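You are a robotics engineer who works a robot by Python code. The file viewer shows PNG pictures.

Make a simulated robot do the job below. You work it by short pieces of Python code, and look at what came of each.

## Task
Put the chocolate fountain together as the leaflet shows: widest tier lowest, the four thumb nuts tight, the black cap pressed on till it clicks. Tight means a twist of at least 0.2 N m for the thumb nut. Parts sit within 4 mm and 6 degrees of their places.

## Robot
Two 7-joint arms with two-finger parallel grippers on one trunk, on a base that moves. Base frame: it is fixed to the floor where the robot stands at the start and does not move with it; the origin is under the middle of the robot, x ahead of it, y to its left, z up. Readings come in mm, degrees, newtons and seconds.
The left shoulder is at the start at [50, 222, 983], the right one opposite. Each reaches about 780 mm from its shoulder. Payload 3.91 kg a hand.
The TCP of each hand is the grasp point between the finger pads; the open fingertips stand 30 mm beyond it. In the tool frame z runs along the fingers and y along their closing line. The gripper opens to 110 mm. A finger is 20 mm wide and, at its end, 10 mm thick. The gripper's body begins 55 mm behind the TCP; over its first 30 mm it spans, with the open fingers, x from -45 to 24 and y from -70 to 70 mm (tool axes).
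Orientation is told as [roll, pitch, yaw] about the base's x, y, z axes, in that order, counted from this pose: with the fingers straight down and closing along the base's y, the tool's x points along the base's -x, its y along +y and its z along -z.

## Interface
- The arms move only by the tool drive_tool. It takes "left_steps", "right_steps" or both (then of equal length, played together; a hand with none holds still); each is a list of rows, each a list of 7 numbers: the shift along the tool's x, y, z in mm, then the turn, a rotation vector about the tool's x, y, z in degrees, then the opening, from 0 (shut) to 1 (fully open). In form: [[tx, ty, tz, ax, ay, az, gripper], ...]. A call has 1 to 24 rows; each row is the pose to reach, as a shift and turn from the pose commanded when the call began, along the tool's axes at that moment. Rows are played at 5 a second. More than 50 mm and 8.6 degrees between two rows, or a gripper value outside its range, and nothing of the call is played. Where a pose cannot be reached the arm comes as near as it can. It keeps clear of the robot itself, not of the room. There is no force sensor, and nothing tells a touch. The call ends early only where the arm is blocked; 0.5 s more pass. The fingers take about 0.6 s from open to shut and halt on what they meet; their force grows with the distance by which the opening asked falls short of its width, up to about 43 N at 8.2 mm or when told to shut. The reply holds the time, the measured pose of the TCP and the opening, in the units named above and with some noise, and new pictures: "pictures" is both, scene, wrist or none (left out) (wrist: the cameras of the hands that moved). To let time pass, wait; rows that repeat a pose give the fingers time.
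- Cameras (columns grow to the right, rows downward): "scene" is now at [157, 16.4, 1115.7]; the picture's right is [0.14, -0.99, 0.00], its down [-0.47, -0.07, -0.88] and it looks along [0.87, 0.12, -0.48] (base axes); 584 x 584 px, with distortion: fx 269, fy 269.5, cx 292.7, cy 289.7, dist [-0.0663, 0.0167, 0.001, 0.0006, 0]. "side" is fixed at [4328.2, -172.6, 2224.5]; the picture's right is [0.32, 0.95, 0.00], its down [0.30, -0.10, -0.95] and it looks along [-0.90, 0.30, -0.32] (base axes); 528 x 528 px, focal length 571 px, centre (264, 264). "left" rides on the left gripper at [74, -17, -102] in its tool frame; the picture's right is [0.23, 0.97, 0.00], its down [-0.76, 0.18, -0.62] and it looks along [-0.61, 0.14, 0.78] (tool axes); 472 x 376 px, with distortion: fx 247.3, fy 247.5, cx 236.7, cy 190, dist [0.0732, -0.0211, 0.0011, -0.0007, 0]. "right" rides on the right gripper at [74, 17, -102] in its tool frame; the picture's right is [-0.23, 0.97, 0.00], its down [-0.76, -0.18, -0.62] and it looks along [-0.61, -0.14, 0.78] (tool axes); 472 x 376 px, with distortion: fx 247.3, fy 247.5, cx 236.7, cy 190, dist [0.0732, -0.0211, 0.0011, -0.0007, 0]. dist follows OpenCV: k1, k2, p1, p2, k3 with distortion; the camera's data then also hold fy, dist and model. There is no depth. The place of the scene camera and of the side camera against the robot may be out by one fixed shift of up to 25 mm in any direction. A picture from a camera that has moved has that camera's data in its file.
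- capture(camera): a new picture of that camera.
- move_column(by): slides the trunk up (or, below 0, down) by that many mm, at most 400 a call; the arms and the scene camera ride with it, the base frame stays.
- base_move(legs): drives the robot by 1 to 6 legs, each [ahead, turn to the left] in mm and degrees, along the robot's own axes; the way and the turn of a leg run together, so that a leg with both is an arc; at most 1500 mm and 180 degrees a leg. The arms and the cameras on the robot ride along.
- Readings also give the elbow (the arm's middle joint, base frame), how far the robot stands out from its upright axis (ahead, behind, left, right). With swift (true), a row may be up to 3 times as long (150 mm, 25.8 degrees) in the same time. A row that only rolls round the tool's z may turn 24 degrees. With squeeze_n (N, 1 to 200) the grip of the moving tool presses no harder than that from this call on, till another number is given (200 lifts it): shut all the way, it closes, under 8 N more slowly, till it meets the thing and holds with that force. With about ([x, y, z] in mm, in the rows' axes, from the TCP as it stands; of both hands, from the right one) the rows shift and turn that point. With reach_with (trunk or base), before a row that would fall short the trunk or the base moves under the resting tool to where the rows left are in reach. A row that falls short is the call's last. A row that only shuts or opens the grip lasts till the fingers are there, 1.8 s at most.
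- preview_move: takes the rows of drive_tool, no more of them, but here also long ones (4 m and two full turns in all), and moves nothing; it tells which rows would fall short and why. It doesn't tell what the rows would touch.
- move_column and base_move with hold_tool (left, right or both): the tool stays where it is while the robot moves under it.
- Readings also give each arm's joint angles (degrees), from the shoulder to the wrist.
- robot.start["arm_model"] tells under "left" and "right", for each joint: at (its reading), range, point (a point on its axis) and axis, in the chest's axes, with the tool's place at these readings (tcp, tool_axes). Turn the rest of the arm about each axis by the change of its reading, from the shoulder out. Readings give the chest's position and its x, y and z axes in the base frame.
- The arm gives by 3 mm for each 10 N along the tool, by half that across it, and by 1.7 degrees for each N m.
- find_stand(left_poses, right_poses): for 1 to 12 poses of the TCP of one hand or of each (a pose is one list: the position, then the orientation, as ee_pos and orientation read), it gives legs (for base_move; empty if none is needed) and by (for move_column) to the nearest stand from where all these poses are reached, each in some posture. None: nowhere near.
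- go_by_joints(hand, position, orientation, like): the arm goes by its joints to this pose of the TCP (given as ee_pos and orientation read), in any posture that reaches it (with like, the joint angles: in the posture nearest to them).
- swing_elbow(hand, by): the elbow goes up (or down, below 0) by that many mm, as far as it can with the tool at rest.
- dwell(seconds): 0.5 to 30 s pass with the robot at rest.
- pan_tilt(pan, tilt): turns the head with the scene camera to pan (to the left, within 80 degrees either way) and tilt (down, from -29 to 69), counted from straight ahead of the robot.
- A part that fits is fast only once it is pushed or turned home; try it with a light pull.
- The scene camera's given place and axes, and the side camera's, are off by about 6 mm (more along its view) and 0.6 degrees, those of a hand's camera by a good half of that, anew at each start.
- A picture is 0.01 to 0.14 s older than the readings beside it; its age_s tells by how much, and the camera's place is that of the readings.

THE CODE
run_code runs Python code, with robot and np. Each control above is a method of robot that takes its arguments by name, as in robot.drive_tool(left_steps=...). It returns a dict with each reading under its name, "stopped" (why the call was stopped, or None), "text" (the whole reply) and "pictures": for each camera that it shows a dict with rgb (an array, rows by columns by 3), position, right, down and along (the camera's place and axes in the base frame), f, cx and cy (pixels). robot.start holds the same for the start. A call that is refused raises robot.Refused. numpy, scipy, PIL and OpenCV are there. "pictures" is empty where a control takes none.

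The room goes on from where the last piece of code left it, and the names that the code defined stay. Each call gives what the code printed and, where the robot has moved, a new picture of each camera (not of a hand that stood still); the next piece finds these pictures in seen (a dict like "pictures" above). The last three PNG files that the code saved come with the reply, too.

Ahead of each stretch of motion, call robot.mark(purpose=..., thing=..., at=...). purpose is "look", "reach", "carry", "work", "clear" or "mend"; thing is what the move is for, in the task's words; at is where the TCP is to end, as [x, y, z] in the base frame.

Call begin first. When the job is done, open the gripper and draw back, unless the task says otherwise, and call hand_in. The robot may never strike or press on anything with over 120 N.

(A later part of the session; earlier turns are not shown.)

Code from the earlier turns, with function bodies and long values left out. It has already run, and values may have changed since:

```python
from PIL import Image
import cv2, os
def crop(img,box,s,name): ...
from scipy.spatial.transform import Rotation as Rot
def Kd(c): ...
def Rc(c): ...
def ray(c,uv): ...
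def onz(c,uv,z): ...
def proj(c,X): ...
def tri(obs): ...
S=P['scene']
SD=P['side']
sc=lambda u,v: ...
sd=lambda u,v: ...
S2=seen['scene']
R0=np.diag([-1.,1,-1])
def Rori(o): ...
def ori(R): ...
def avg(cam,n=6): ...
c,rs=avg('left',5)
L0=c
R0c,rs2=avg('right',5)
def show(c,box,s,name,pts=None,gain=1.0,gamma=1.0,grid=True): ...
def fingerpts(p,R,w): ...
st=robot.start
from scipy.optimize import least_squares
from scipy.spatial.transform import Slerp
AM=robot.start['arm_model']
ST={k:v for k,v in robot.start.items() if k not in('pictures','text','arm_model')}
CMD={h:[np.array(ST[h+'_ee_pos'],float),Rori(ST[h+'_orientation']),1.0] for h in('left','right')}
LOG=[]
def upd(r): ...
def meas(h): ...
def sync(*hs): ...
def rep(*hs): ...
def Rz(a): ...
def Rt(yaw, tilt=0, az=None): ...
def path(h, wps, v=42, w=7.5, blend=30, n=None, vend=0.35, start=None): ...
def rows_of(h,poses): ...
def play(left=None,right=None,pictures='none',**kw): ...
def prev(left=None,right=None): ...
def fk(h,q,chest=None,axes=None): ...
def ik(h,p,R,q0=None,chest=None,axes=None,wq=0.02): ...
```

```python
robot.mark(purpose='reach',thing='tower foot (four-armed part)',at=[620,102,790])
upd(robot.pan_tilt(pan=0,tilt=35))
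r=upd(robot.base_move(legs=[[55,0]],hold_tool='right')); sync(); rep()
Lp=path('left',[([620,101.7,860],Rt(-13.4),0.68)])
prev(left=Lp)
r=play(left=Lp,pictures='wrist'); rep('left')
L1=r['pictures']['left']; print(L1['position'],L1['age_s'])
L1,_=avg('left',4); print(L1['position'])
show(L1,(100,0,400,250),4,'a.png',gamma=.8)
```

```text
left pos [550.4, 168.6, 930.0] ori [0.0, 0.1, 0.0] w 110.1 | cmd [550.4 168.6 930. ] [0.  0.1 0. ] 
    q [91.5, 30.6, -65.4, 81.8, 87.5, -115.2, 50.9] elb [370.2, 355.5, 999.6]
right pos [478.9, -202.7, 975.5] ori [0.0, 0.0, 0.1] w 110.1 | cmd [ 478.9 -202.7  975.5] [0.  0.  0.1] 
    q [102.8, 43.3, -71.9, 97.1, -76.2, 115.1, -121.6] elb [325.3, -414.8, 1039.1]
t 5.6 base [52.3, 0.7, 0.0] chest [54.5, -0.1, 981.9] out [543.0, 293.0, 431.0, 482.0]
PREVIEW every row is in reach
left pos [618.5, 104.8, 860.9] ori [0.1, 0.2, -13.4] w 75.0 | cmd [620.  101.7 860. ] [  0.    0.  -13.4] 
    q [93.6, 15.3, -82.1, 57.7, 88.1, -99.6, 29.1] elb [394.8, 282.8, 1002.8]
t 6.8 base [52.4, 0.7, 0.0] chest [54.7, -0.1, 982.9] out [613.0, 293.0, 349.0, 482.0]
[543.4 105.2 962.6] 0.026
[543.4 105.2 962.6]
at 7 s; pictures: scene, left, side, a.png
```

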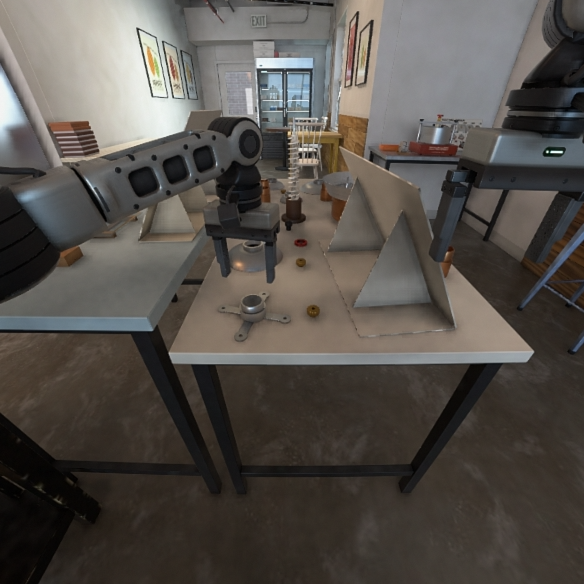

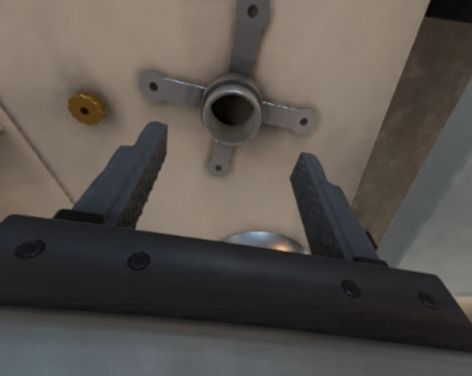

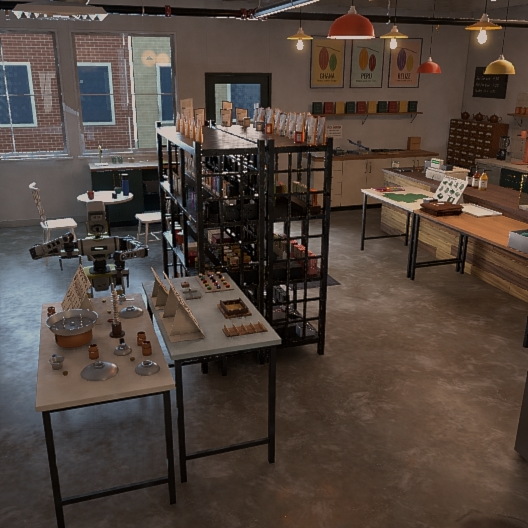

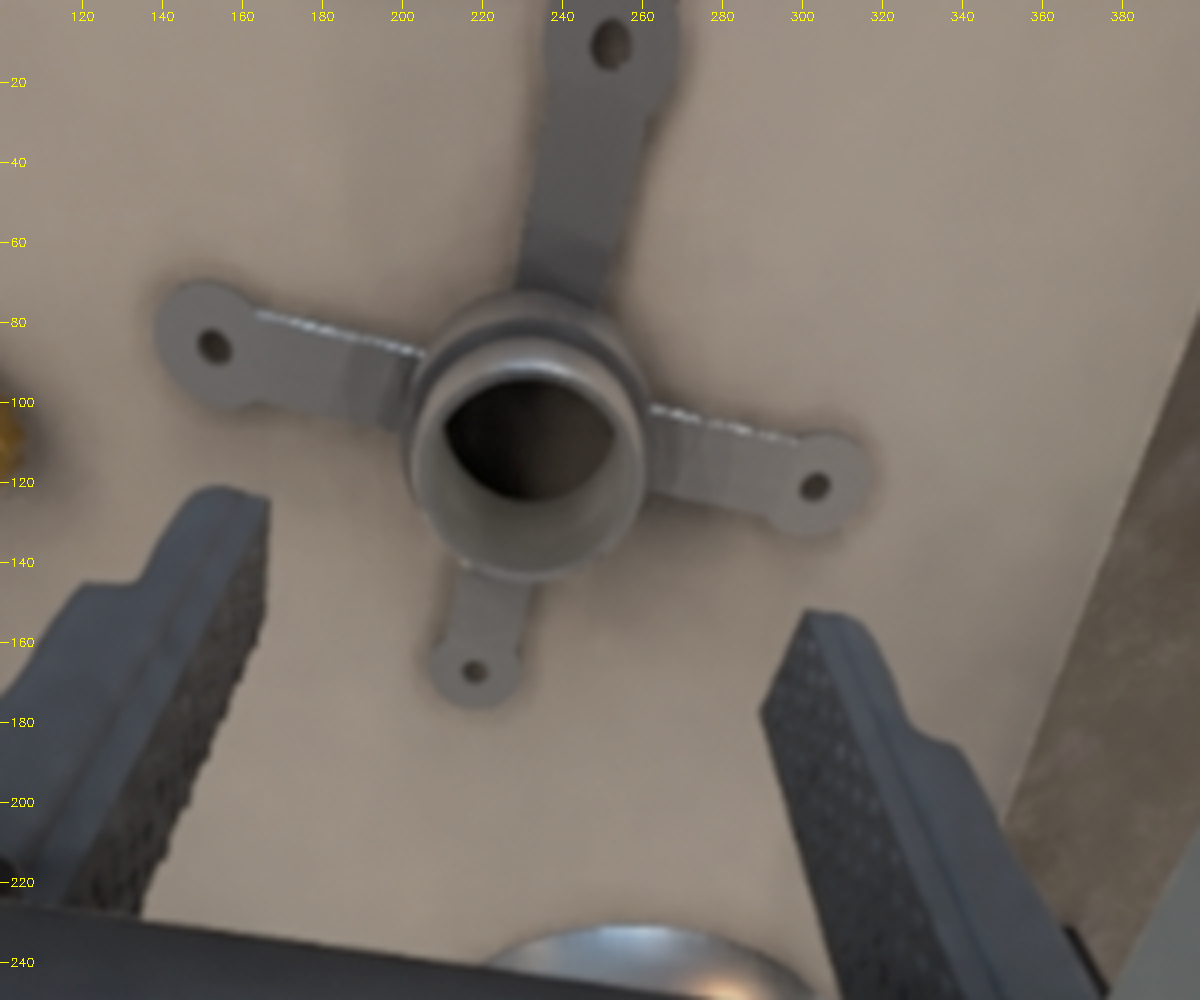

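```python
MNT={}
for h,c in(('left',L0),('right',R0c)):
    sgn=-1 if h=='left' else 1
    al=np.array([-0.6075,-sgn*0.1425,0.7814]);ri=np.array([-sgn*0.2283,0.9736,0]);al/=np.linalg.norm(al);ri-=al*(ri@al);ri/=np.linalg.norm(ri)
    MNT[h]=(np.array([74,sgn*17.,-102]),np.c_[ri,np.cross(al,ri),al])
def toolof(c,h):
    U,_,Vt=np.linalg.svd(Rc(c));R=(U@Vt)@MNT[h][1].T; return np.array(c['position'])-R@MNT[h][0],R
for c,h in((L0,'left'),(L1,'left'),(R0c,'right')):
    p,R=toolof(c,h);print(p,np.round(ori(R),2).tolist())
def blob(c,uv,r=5,dark=True):
    g=c['rgb'].astype(float).mean(2);u,v=uv
    for it in range(3):
        yy,xx=np.mgrid[0:g.shape[0],0:g.shape[1]];d=np.hypot(xx-u,yy-v)
        bg=np.median(g[(d>r)&(d<r+2)]);w=(bg-g if dark else g-bg)*(d<=r);w=np.clip(w-0.25*w.max(),0,0.45*w.max())
        u,v=(w*xx).sum()/w.sum(),(w*yy).sum()/w.sum()
    return (round(u,2),round(v,2))
print([blob(L1,uv,r) for uv,r in[((252,11),8),((153.3,86.3),6),((303.3,121),6),((218.2,167.3),5)]])
print([blob(L0,uv,4) for uv in[(182.5,122.7),(212,181.8),(153.8,197.7)]])
print([blob(R0c,uv,4) for uv in[(431,120),(454,162.3)]])
show(L1,(50,70,130,140),10,'a.png',gamma=.8)
a=show(L1,(135,105,185,175),10,None,gamma=.7);b=show(L1,(275,135,325,205),10,None,gamma=.7)
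a2=show(L0,(105,100,155,170),10,None,gamma=.7);b2=show(L0,(300,140,350,210),10,None,gamma=.7)
Image.fromarray(np.hstack([a,b,a2,b2])).save('b.png')
a=show(R0c,(115,140,165,210),10,None,gamma=.7);b=show(R0c,(315,95,365,165),10,None,gamma=.7)
Image.fromarray(np.hstack([a,b])).save('c.png')
```

```text
[495.3 168.7 931. ] [0.05, 0.01, -0.06]
[619.1 104.9 860.4] [0.14, 0.19, -13.45]
[ 479.4 -201.4  975.7] [0.0, 0.0, 0.0]
[(np.float64(251.9), np.float64(10.55)), (np.float64(153.14), np.float64(86.25)), (np.float64(303.3), np.float64(121.31)), (np.float64(218.13), np.float64(167.56))]
[(np.float64(182.61), np.float64(123.13)), (np.float64(212.02), np.float64(182.35)), (np.float64(153.8), np.float64(197.97))]
[(np.float64(431.18), np.float64(120.18)), (np.float64(454.16), np.float64(162.26))]
at 7 s; pictures: a.png, b.png, c.png
```

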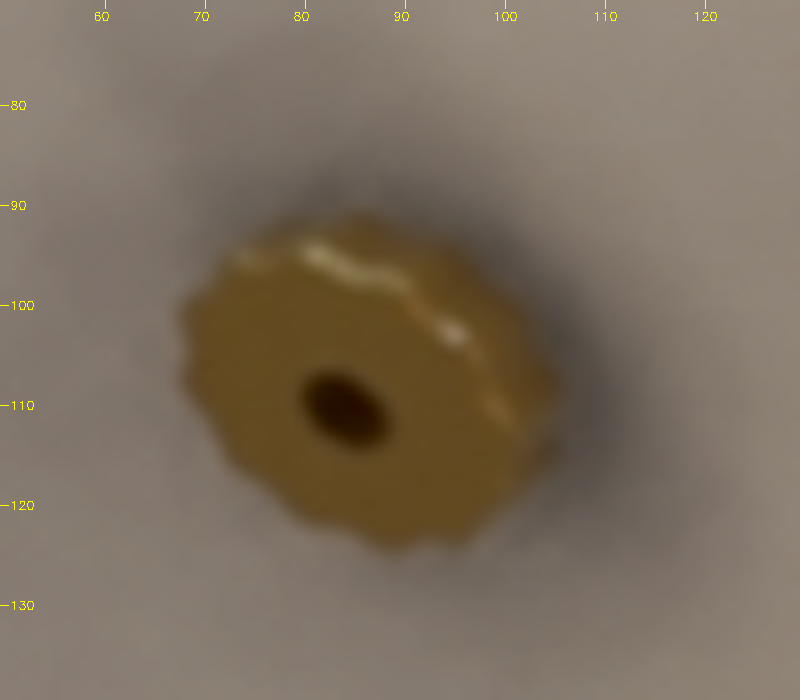

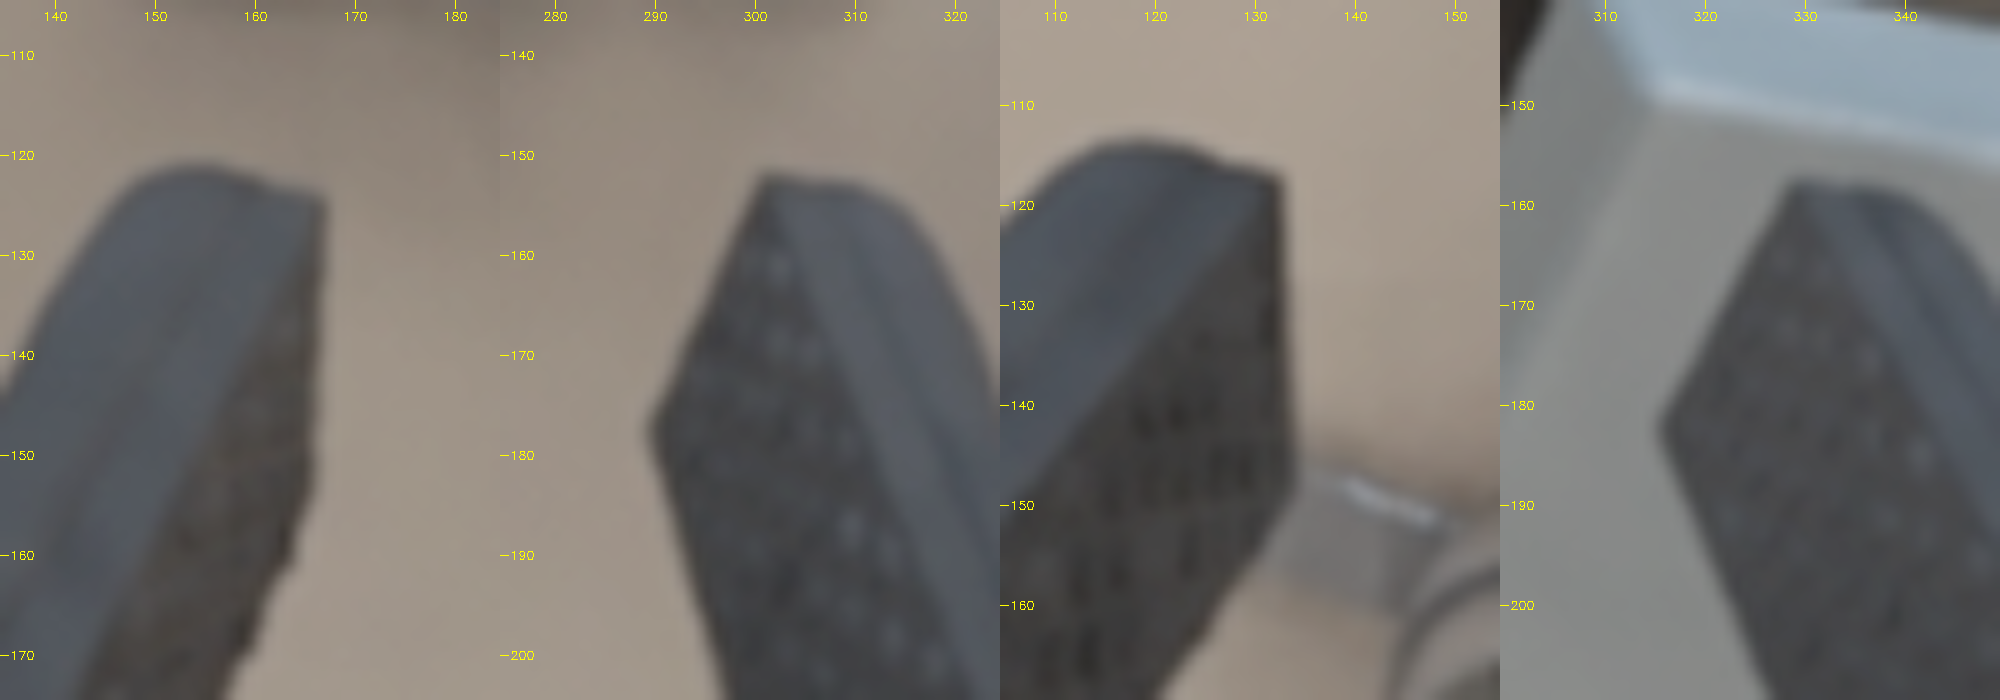

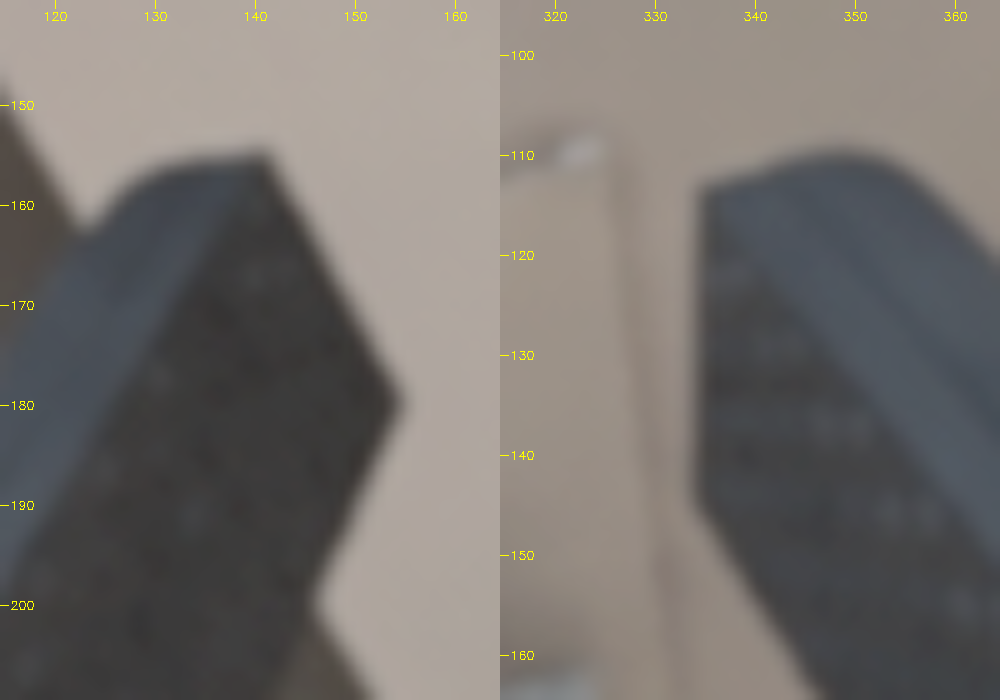

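```python
np.set_printoptions(precision=2,suppress=True,linewidth=170)
COR={'left':np.zeros(6),'right':np.zeros(6)}
def camT(h,p,R,cor=None,base=L0):
    cor=COR[h] if cor is None else cor
    Rm=R@MNT[h][1]@Rot.from_rotvec(np.radians(cor[3:])).as_matrix()
    c={k:base[k] for k in('f','fy','cx','cy','dist')}
    c.update(position=p+R@(MNT[h][0]+cor[:3]),right=Rm[:,0],down=Rm[:,1],along=Rm[:,2]);return c
def view(c,h,pose=None):
    p,R=toolof(c,h)
    if pose is not None:
        p=(p+pose[0])/2;R=Rot.from_matrix(np.array([R,pose[1]])).mean().as_matrix()
    return dict(h=h,p=p,R=R,rgb=c['rgb'])
def cam(v):
    if 'h' not in v: return v
    c=camT(v['h'],v['p'],v['R']);c['rgb']=v['rgb'];return c
V={}
V['L0']=view(L0,'left',(np.array([495,168.6,929.3]),Rori([0,0.05,0])))
V['R0']=view(R0c,'right',(np.array([479.2,-202.6,975.6]),Rori([0,0,0.05])))
V['L1']=view(L1,'left',meas('left'))
FING=[('left',110.1,[(132.9,117.0),(134.0,148.3),(328.8,157.5),(315.3,182.5)]),('left',75.0,[(167.2,124.0),(165.8,152.5),(300.8,151.8),(289.2,177.5)]),('right',110.1,[(141.3,154.4),(155,179.8),(334.2,113.0),(334.0,144.7)])]
OBS=[('L1','h0',(251.9,10.55)),('L1','h1',(153.14,86.25)),('L1','h3',(303.3,121.31)),('L1','h2',(218.13,167.56)),('L0','h0',(182.61,123.13)),('L0','h3',(212.02,182.35)),('L0','h2',(153.8,197.97)),('R0','h1',(431.18,120.18)),('R0','h2',(454.16,162.26))]
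PTS={}
FP=np.array([0,30,10.])
def BA(extra=None,verbose=True):
    global FP
    names=sorted({o[1] for o in OBS});vs=sorted({o[0] for o in OBS})
    for n in names:
        if n not in PTS: PTS[n]=tri([(cam(V[o[0]]),o[2]) for o in OBS if o[1]==n])[0]
    x0=np.r_[COR['left'],COR['right'],FP,np.zeros(6*len(vs)),np.concatenate([PTS[n] for n in names])]
    def unpack(x):
        return {'left':x[:6],'right':x[6:12]},x[12:15],{v:x[15+6*i:21+6*i] for i,v in enumerate(vs)},{n:x[15+6*len(vs)+3*i:18+6*len(vs)+3*i] for i,n in enumerate(names)}
    def f(x,show_=False):
        co,fp,dv,pt=unpack(x);res=[]
        for h in co: res+=list(co[h]/np.array([3,3,3,.4,.4,.4]))
        res+=list((fp-[0,30,10])/[1,1,.5])
        for v in vs: res+=list(dv[v]/np.array([.45,.45,.45,.06,.06,.06]))
        for h,w,px in FING:
            X=[[sx*fp[2],sy*(w/2+fp[0]),fp[1]] for sy in(-1,1) for sx in(1,-1)]
            e=proj(camT(h,np.zeros(3),np.eye(3),co[h]),X)-np.array(px);res+=list(e.ravel()/.5)
            if show_:print('fing',h,w,e.ravel())
        for v in vs:
            c=camT(V[v]['h'],V[v]['p']+dv[v][:3],Rot.from_rotvec(np.radians(dv[v][3:])).as_matrix()@V[v]['R'],co[V[v]['h']])
            oo=[o for o in OBS if o[0]==v]
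            e=proj(c,[pt[o[1]] for o in oo]).reshape(-1,2)-np.array([o[2] for o in oo]);res+=list(e.ravel()/.35)
            if show_:print(v,'dv',dv[v],'res',e.ravel())
        if extra: res+=list(extra(pt))
        return np.array(res)
    s=least_squares(f,x0);co,fp,dv,pt=unpack(s.x)
    COR.update({h:co[h].copy() for h in co});FP=fp.copy();PTS.update({n:pt[n].copy() for n in pt})
    sg=np.sqrt(np.diag(np.linalg.inv(s.jac.T@s.jac)));cs,fs,_,ps=unpack(sg)
    if verbose: f(s.x,True)
    print('cost',2*s.cost);[print(h,COR[h],'+-',cs[h]) for h in COR];print('finger',FP,fs)
    [print(n,PTS[n],'+-',ps[n]) for n in names]
def ex1(pt):
    H=np.array([pt['h%d'%i] for i in range(4)]);c=H.mean(0)
    return np.r_[(H[:,2]-c[2])/.2,(H[0]+H[2]-H[1]-H[3])[:2]/.2,((H[0]-H[2])-Rz(-90)@(H[1]-H[3]))[:2]/.2]
BA(ex1)
H=np.array([PTS['h%d'%i] for i in range(4)]);print(H.mean(0),np.linalg.norm(H[0]-H[2])/2,np.degrees(np.arctan2(*(H[2]-H[0])[1::-1])))
```

```text
fing left 110.1 [ 0.13 -0.48  0.33 -0.58 -0.13 -0.05 -0.1  -0.13]
fing left 75.0 [-0.11 -0.09 -0.21  1.3   0.    0.06  0.12 -0.  ]
fing right 110.1 [-0.05  0.19  0.   -0.21  0.25  0.25 -0.21 -0.23]
L0 dv [-0.03 -0.   -0.02 -0.    0.    0.01] res [-0.07 -0.02  0.01 -0.13  0.09  0.13]
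L1 dv [ 0.04 -0.    0.05 -0.   -0.   -0.01] res [ 0.15  0.05 -0.11 -0.06 -0.08  0.02  0.01  0.02]
R0 dv [-0.01  0.   -0.03 -0.    0.    0.01] res [-0.04  0.11  0.04 -0.15]
cost 18.862951581630224
left [-0.73  2.4   3.04 -0.04 -0.19  0.29] +- [0.8  0.68 1.3  0.22 0.22 0.12]
right [-2.55  0.27  0.62  0.13 -0.02 -0.18] +- [0.74 0.61 1.25 0.22 0.19 0.12]
finger [ 1.29 29.59  9.52] [0.41 0.92 0.12]
h0 [556.98 118.6  745.69] +- [0.88 0.56 1.95]
h1 [605.44  39.11 745.68] +- [1.03 0.67 1.94]
h2 [684.95  87.53 745.69] +- [1.36 0.66 1.97]
h3 [636.51 167.07 745.71] +- [1.16 0.75 1.95]
[620.97 103.08 745.69] 65.84474416486624 -13.64815403450179
at 7 s; pictures: none, as the robot has not moved
```

```python
def circ(cn,r,n=48,a0=0,a1=360,R=None):
    a=np.radians(np.linspace(a0,a1,n,endpoint=(a1-a0)<360));X=np.c_[r*np.cos(a),r*np.sin(a),0*a]
    return np.array(cn,float)+(X if R is None else X@R.T)
def cdist(c,uv,cn,r,R=None):
    q=proj(c,circ(cn,r,720,R=R));uv=np.atleast_2d(uv);out=[]
    ctr=q.mean(0)
    for p in uv:
        d=np.linalg.norm(q-p,axis=1);i=d.argmin();t=q[(i+1)%720]-q[i-1];t/=np.linalg.norm(t);nn=np.array([t[1],-t[0]])
        if nn@(q[i]-ctr)<0: nn=-nn
        out.append((p-q[i])@nn)
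    return np.array(out)
c1=cam(V['L1']);c0=cam(V['L0'])
cs=np.array([621.0,103.1])
s=least_squares(lambda x:cdist(c1,[(202.5,116),(261,117),(232,144.6),(210,135),(253,136)],[*cs,x[0]],x[1]),[785,21]);print(s.x,s.fun)
pts=np.r_[proj(c1,circ([*cs,s.x[0]],s.x[1]))]
a=show(c1,(185,55,280,155),8,None,pts,gamma=.7)
b=show(c0,(120,120,215,220),8,None,proj(c0,circ([*cs,s.x[0]],s.x[1])),gamma=.7)
Image.fromarray(np.hstack([a,b])).save('a.png')
S3,_=avg('scene',8)
print(S3['position'])
show(S3,(205,225,335,350),9,'b.png',gamma=.8)
nb=blob(L1,(84,110.4),6);print(nb,[onz(c1,nb,z) for z in(755,760,765)])
```

```text
[773.94  22.66] [-0.46  0.4  -0.02 -0.23  0.31]
[ 208.2   -0.2 1102.9]
(np.float64(84.04), np.float64(110.58)) [array([622.18, -18.14, 755.  ]), array([620.28, -15.07, 760.  ]), array([618.38, -12.01, 765.  ])]
at 7 s; pictures: a.png, b.png
```

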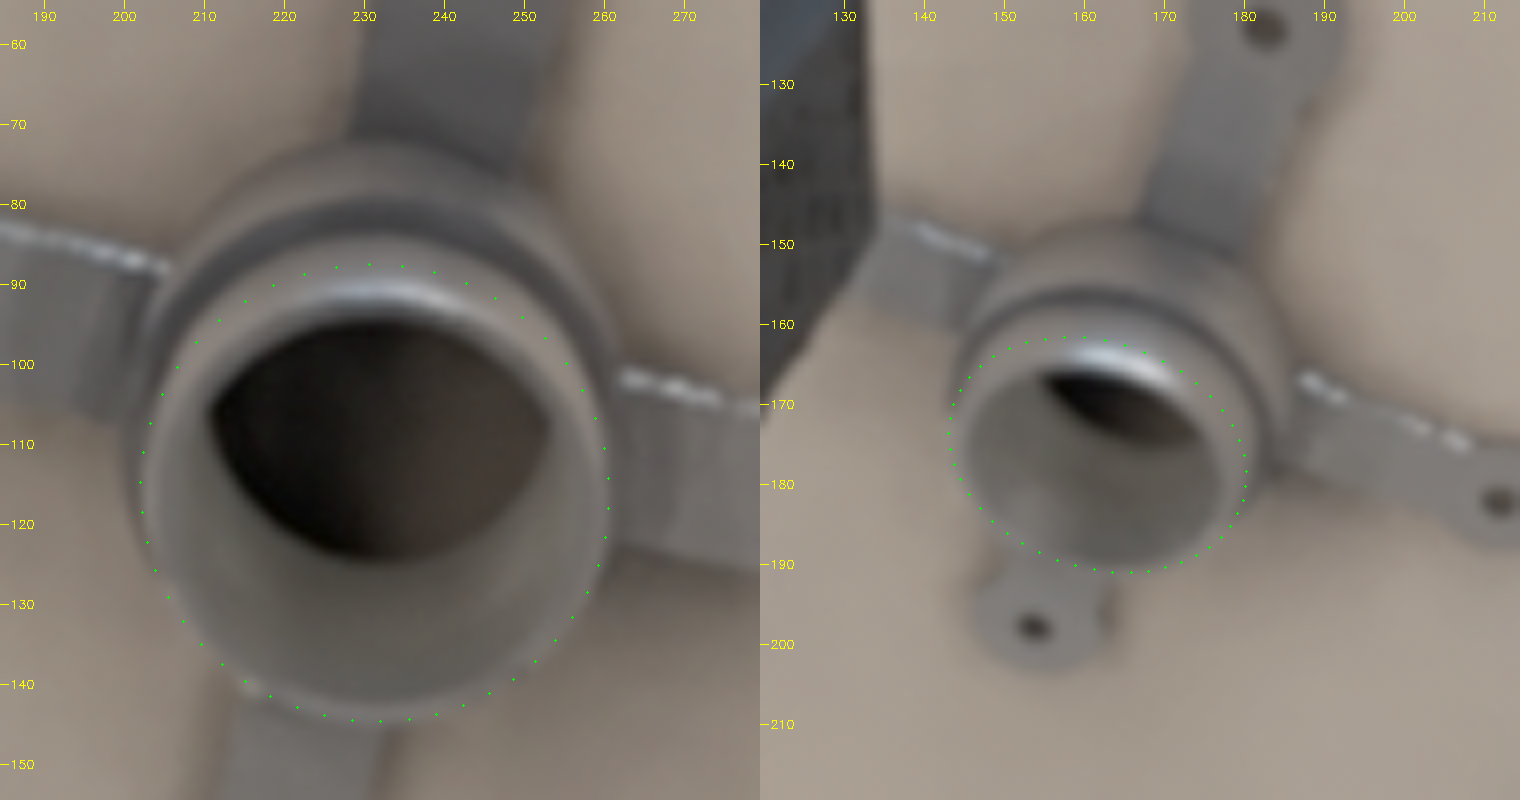

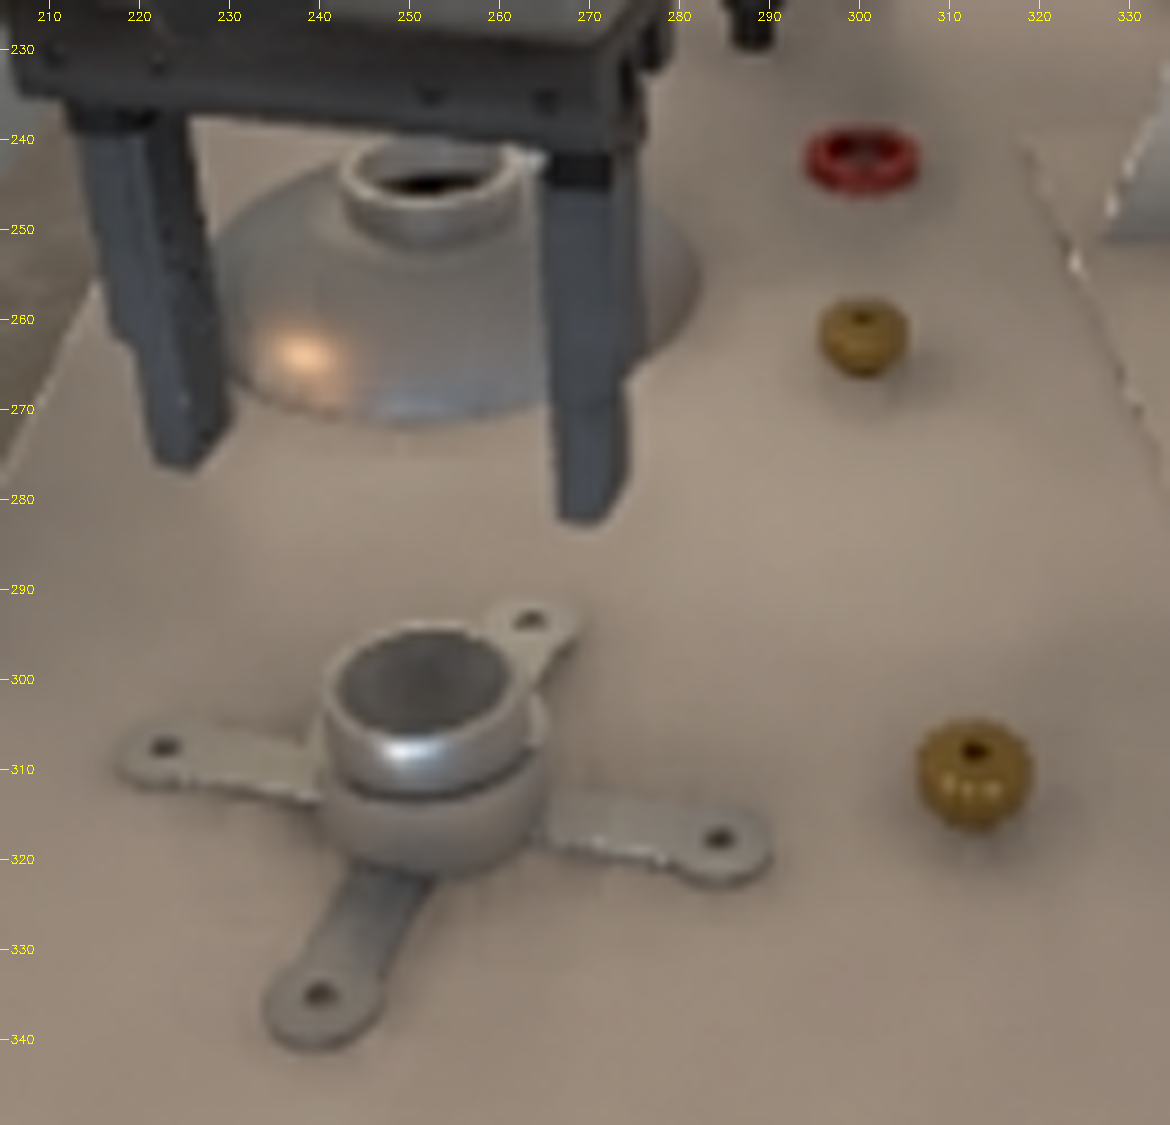

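```python
CMD['left'][0]=V['L1']['p'].copy();CMD['left'][1]=V['L1']['R'].copy()
robot.mark(purpose='reach',thing='tower foot (four-armed part)',at=[621,103,781])
r=play(left=path('left',[([621,103.1,781.5],Rt(-13.65),0.62)],v=35),pictures='wrist'); rep('left')
def snap(h,name,n=4):
    c,_=avg(h,n);V[name]=view(c,h,meas(h));print(name,V[name]['p'],ori(V[name]['R']),'cam-only',toolof(c,h)[0]);return cam(V[name])
c2=snap('left','L2')
Hs=np.array([PTS['h%d'%i] for i in range(4)])
show(c2,(60,0,412,250),4,'a.png',proj(c2,Hs),gamma=.7)
print(proj(c2,Hs))
```

```text
left pos [623.1, 101.6, 780.6] ori [0.2, -0.2, -13.4] w 68.3 | cmd [621.  103.1 781.5] [  0.     0.   -13.65] 
    q [85.5, 15.3, -83.6, 58.5, 83.2, -92.0, 29.4] elb [394.6, 282.6, 963.8]
t 8.0 base [52.4, 0.7, 0.0] chest [54.7, -0.2, 982.9] out [615.0, 293.0, 348.0, 482.0]
L2 [623.06 101.92 780.03] [  0.22  -0.21 -13.42] cam-only [623.01 102.25 779.46]
[[268.8   11.09]
 [119.03 121.26]
 [215.77 220.44]
 [335.88 166.11]]
at 8 s; pictures: scene, left, side, a.png
```

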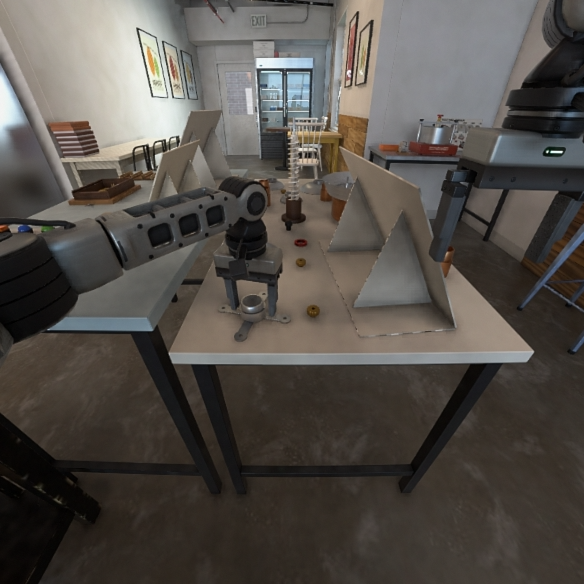

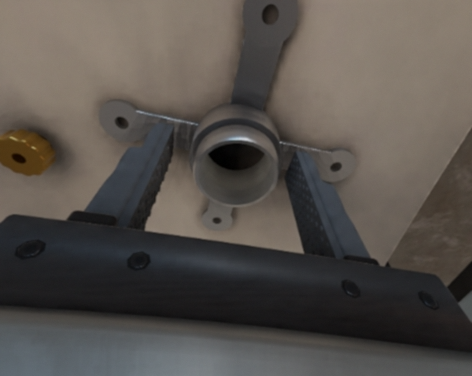

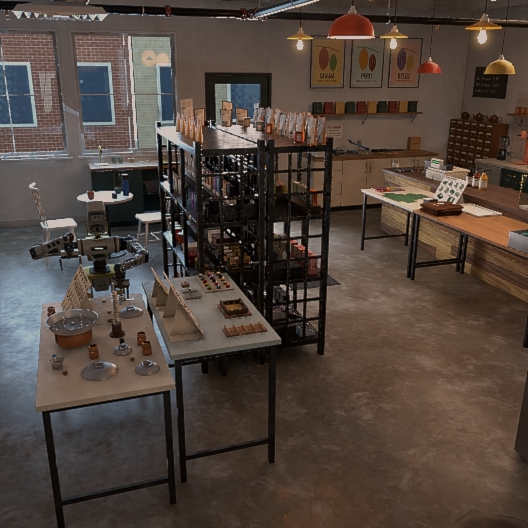

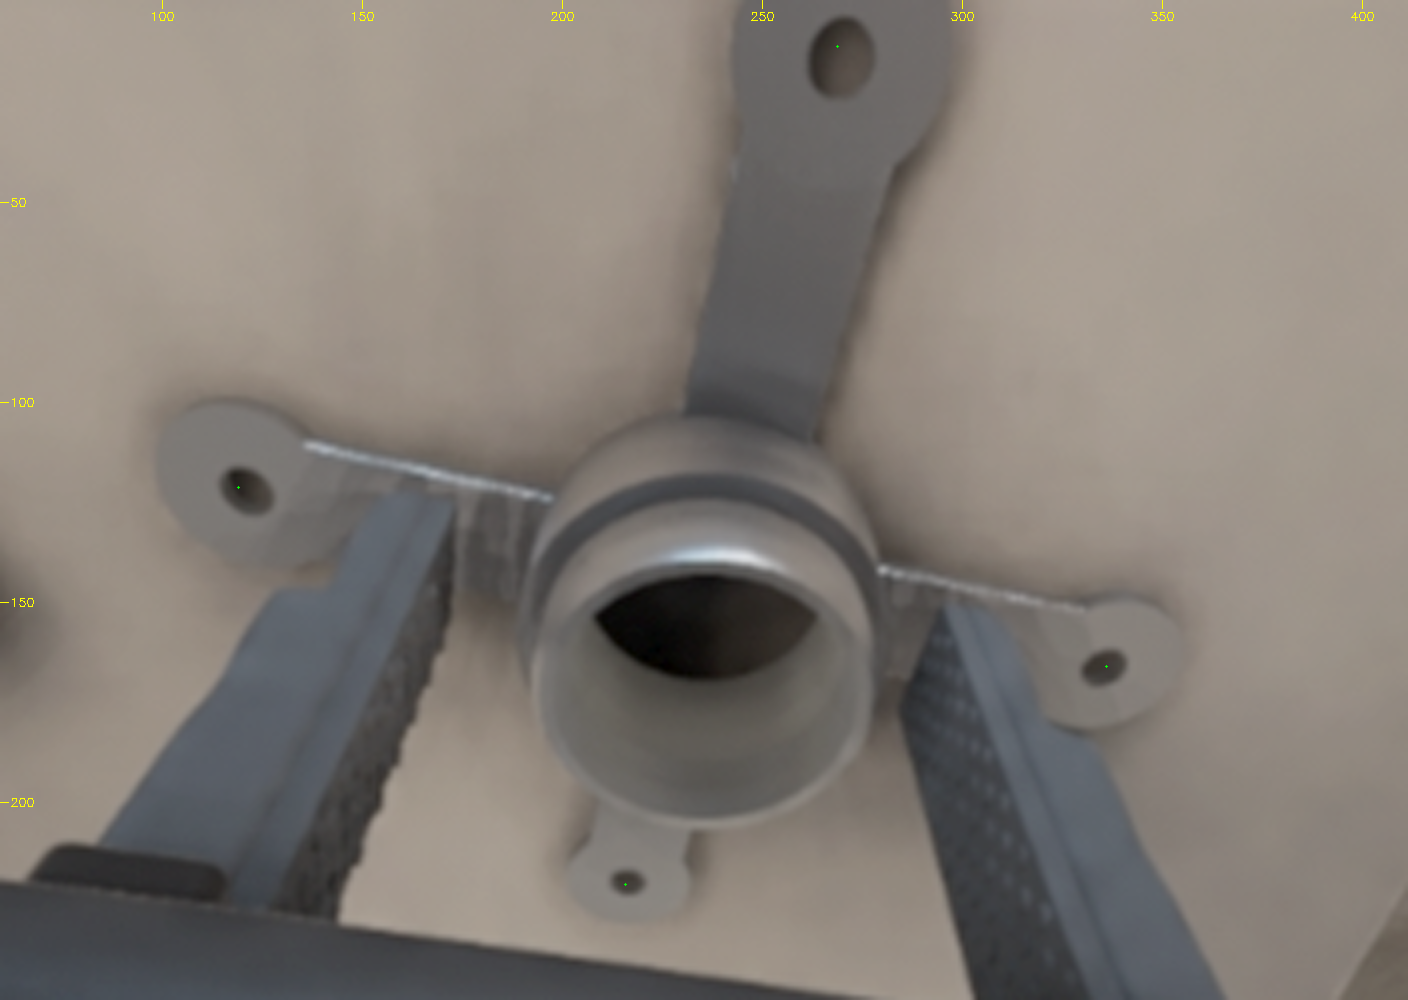

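```python
c2=cam(V['L2'])
for n,uv,r_ in[('h0',(269.5,14),13),('h1',(121,122),9),('h2',(216,220),6),('h3',(335.5,166),7)]:
    b=blob(c2,uv,r_);print(n,b);OBS.append(('L2',n,b))
OBS[-4]=('L2','h0',(269.5,13.8))
nb2=blob(c2,(18,158),10);print(nb2)
OBS+= [('L1','nutA',nb),('L2','nutA',nb2)]
BA(ex1)
H=np.array([PTS['h%d'%i] for i in range(4)]);print(H.mean(0),np.linalg.norm(H[0]-H[2])/2,np.degrees(np.arctan2(*(H[2]-H[0])[1::-1])))
c2=cam(V['L2']);cs=H.mean(0)[:2]
s=least_squares(lambda x:cdist(c2,[(192.3,168),(277.5,170),(235,206.3),(203,192),(266,195)],[*cs,x[0]],x[1]),[785,21]);print(s.x,s.fun)
```

```text
h0 (np.float64(268.65), np.float64(13.08))
h1 (np.float64(121.1), np.float64(122.15))
h2 (np.float64(216.44), np.float64(220.04))
h3 (np.float64(335.4), np.float64(166.52))
(np.float64(18.33), np.float64(157.94))
fing left 110.1 [ 0.1  -0.46  0.29 -0.55 -0.15 -0.07 -0.14 -0.19]
fing left 75.0 [-0.08 -0.06 -0.2   1.32  0.03  0.06  0.11 -0.04]
fing right 110.1 [-0.06  0.2   0.02 -0.23  0.25  0.24 -0.17 -0.21]
L0 dv [-0.14  0.05 -0.1   0.    0.01  0.01] res [-0.02 -0.04  0.02 -0.18  0.07  0.08]
L1 dv [ 0.46  0.13 -0.12  0.   -0.01 -0.01] res [ 0.22  0.18 -0.05 -0.06 -0.2   0.01 -0.01 -0.12  0.05  0.06]
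L2 dv [-0.31 -0.13  0.27 -0.   -0.    0.  ] res [-0.01 -0.01 -0.08  0.   -0.02  0.14  0.11 -0.09 -0.03 -0.04]
R0 dv [-0.   -0.05 -0.05 -0.01  0.    0.  ] res [-0.12  0.08  0.09 -0.12]
cost 22.746954054318834
left [-0.61  2.01  3.18 -0.14 -0.07  0.32] +- [0.72 0.5  1.29 0.17 0.16 0.11]
right [-2.51  0.68  0.76  0.06 -0.15 -0.2 ] +- [0.71 0.53 1.25 0.2  0.16 0.12]
finger [ 1.28 29.55  9.52] [0.41 0.92 0.12]
h0 [557.74 118.95 744.13] +- [0.75 0.37 1.64]
h1 [606.46  39.05 744.13] +- [0.84 0.5  1.63]
h2 [686.41  87.72 744.1 ] +- [1.12 0.44 1.65]
h3 [637.72 167.68 744.18] +- [0.95 0.51 1.64]
nutA [622.64 -17.36 755.44] +- [1.07 1.24 2.01]
[622.08 103.35 744.14] 66.20298081142944 -13.64280997769929
[773.96  21.85] [ 0.66 -0.43  0.69 -0.94  0.06]
at 8 s; pictures: none, as the robot has not moved
```

```python
robot.mark(purpose='reach',thing='tower foot (four-armed part)',at=[622,103,780])
p=CMD['left'][0]+np.array([-0.8,1.4,0])
r=play(left=[(p,CMD['left'][1],0.52),(p,CMD['left'][1],0.0)]); rep('left')
c3=snap('left','L3')
Hs=np.array([PTS['h%d'%i] for i in range(4)])
print(proj(c3,Hs))
show(c3,(60,0,412,250),3,'a.png',proj(c3,Hs),gamma=.7)
print('shelf',onz(S3,(97,520),0)+[-8,24,0],onz(S,(120,520),0)+[-8,24,0],onz(S,(55,583),0))
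print('side shelf',[onz(SD,uv,0) for uv in[(168,322),(200,345),(263,365),(322,353)]])
```

```text
left pos [622.1, 102.2, 781.2] ori [0.0, -0.4, -13.7] w 49.6 | cmd [620.2 104.5 781.5] [  0.     0.   -13.65] 
    q [85.4, 15.8, -83.4, 59.1, 83.2, -91.8, 29.2] elb [394.3, 282.7, 964.3]
t 8.7 base [52.4, 0.7, 0.0] chest [54.8, -0.2, 982.9] out [614.0, 293.0, 351.0, 483.0]
L3 [622.48 102.21 780.78] [  0.03  -0.41 -13.7 ] cam-only [622.86 102.22 780.35]
[[268.06  14.03]
 [121.08 122.47]
 [216.55 219.76]
 [335.13 166.03]]
shelf [452.27 671.87   0.  ] [453.13 686.07   0.  ] [298.19 747.41   0.  ]
side shelf [array([-574.17,  544.39,    0.  ]), array([-15.76, 723.26,   0.  ]), array([ 489.05, 1121.69,    0.  ]), array([ 453.26, 1651.36,    0.  ])]
at 9 s; pictures: scene, left, side, a.png
```

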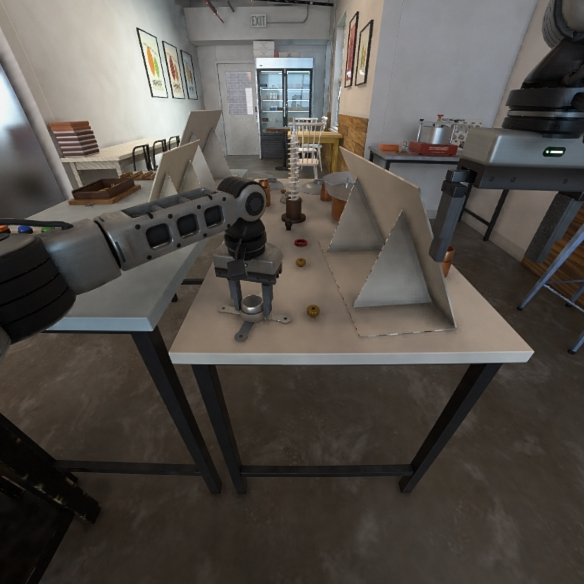

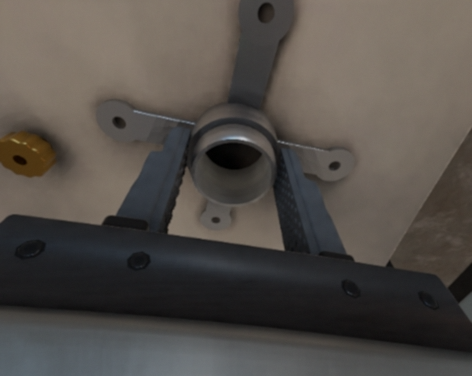

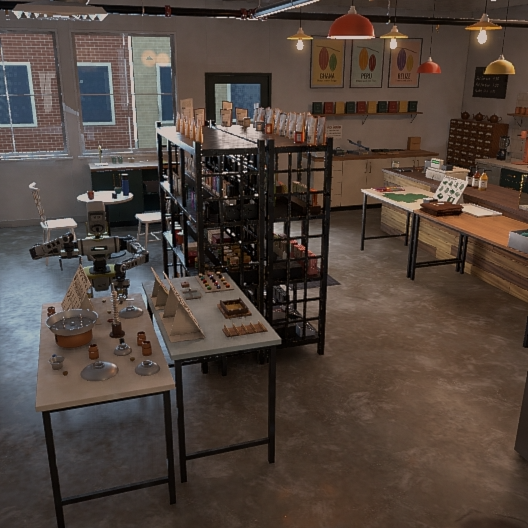

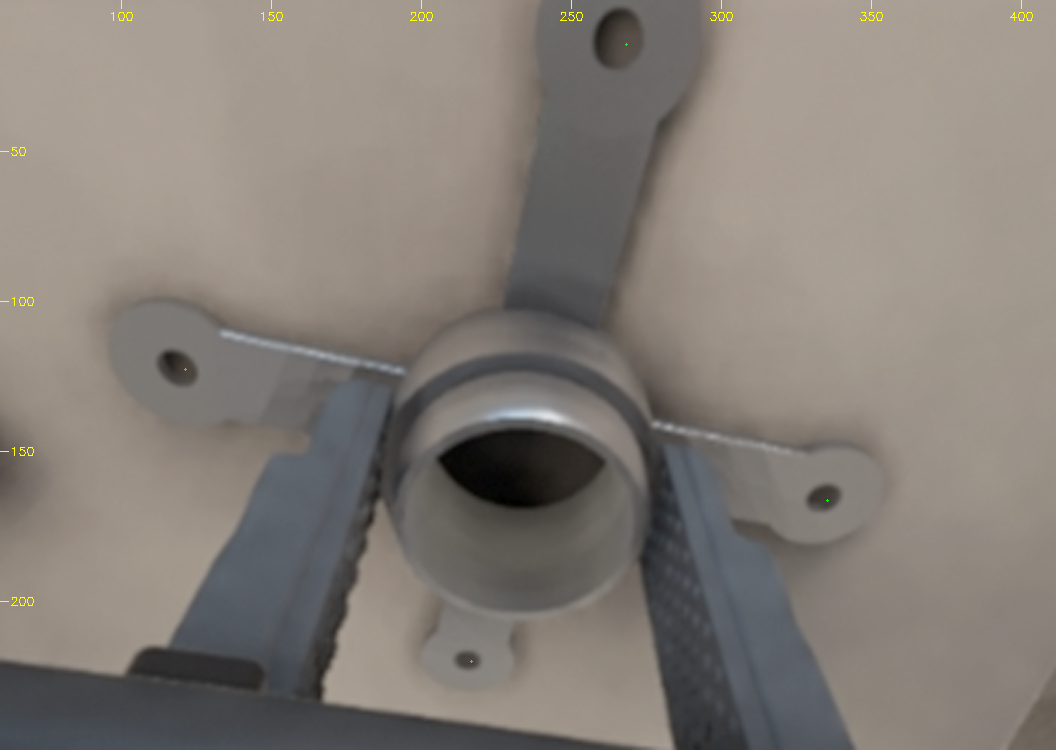

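```python
SC=np.zeros(9)  # shift in robot frame, shift in camera frame, turn in camera frame
def sview(c):
    v=dict(c);v['head']=np.degrees(np.arctan2(ST['chest axes'][0][1],ST['chest axes'][0][0]));return v
def scam(v,x=None):
    x=SC if x is None else x
    U,_,Vt=np.linalg.svd(Rc(v));R=U@Vt;Rm=R@Rot.from_rotvec(np.radians(x[6:9])).as_matrix()
    c=dict(v);c.update(position=np.array(v['position'])+Rz(v['head'])@x[:3]+R@x[3:6],right=Rm[:,0],down=Rm[:,1],along=Rm[:,2]);return c
SV={'S0':dict(S,head=0.),'S3':dict(S3,head=0.)}
cl=cam(V['L0']);cr=cam(V['R0'])
ZT=741.5
cornerL=onz(cl,(288.5,112),ZT);cornerR=onz(cr,(104,130.5),ZT);lb1=onz(cr,(325,109),ZT+2);lb0=onz(cr,(197.5,150),ZT+2)
print(cornerL,cornerR,lb0,lb1)
SOBS=[('S3',PTS['h0'],blob(S3,(240,335.3),2.5),.3),('S3',PTS['h3'],blob(S3,(222.8,307.7),2.5),.3),('S3',PTS['h2'],blob(S3,(263.4,293.5),2.5),.3),('S3',PTS['h1'],blob(S3,(284.4,317.8),2.5),.3),('S3',PTS['nutA'],(312.8,307.8),.4),
('S0',PTS['h0'],(281.8,350.4),.5),('S0',PTS['h1'],(323.3,338.6),.5),('S0',PTS['h3'],(266.6,325.8),.5),('S0',cornerL,(218.7,359.6),1),('S0',cornerR,(579.5,393),1.5),('S3',cornerL,(169.5,351),1),('S3',cornerR,(534,350),1.5)]
def fitS():
    global SC
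    def f(x):
        return np.r_[x/np.array([14,14,14,4,4,6,.5,.5,.5]),np.concatenate([(proj(scam(SV[v],x),X)-uv)/s for v,X,uv,s in SOBS])]
    s=least_squares(f,SC);SC=s.x;print('SC',SC,'\n',s.fun[9:])
fitS()
s3=scam(SV['S3']);s0=scam(SV['S0'])
show(S3,(320,130,480,350),6,'a.png',gamma=.8)
show(R0c,(100,90,350,250),4,'b.png',gamma=.8)
```

```text
[517.7  239.33 741.5 ] [ 519.12 -406.77  741.5 ] [ 577.   -286.52  743.5 ] [556.71 -98.09 743.5 ]
SC [-7.47 22.98 -5.85  0.93  1.94  4.61  0.04 -0.22 -0.07] 
 [ 0.12 -0.11  0.17  0.12  0.    0.85 -0.13 -0.16  0.08  0.38  0.5   0.05  0.07  0.05  1.1  -1.92 -1.36 -0.58 -0.26 -0.1  -1.45  1.02 -0.71 -0.06]
at 9 s; pictures: a.png, b.png
```

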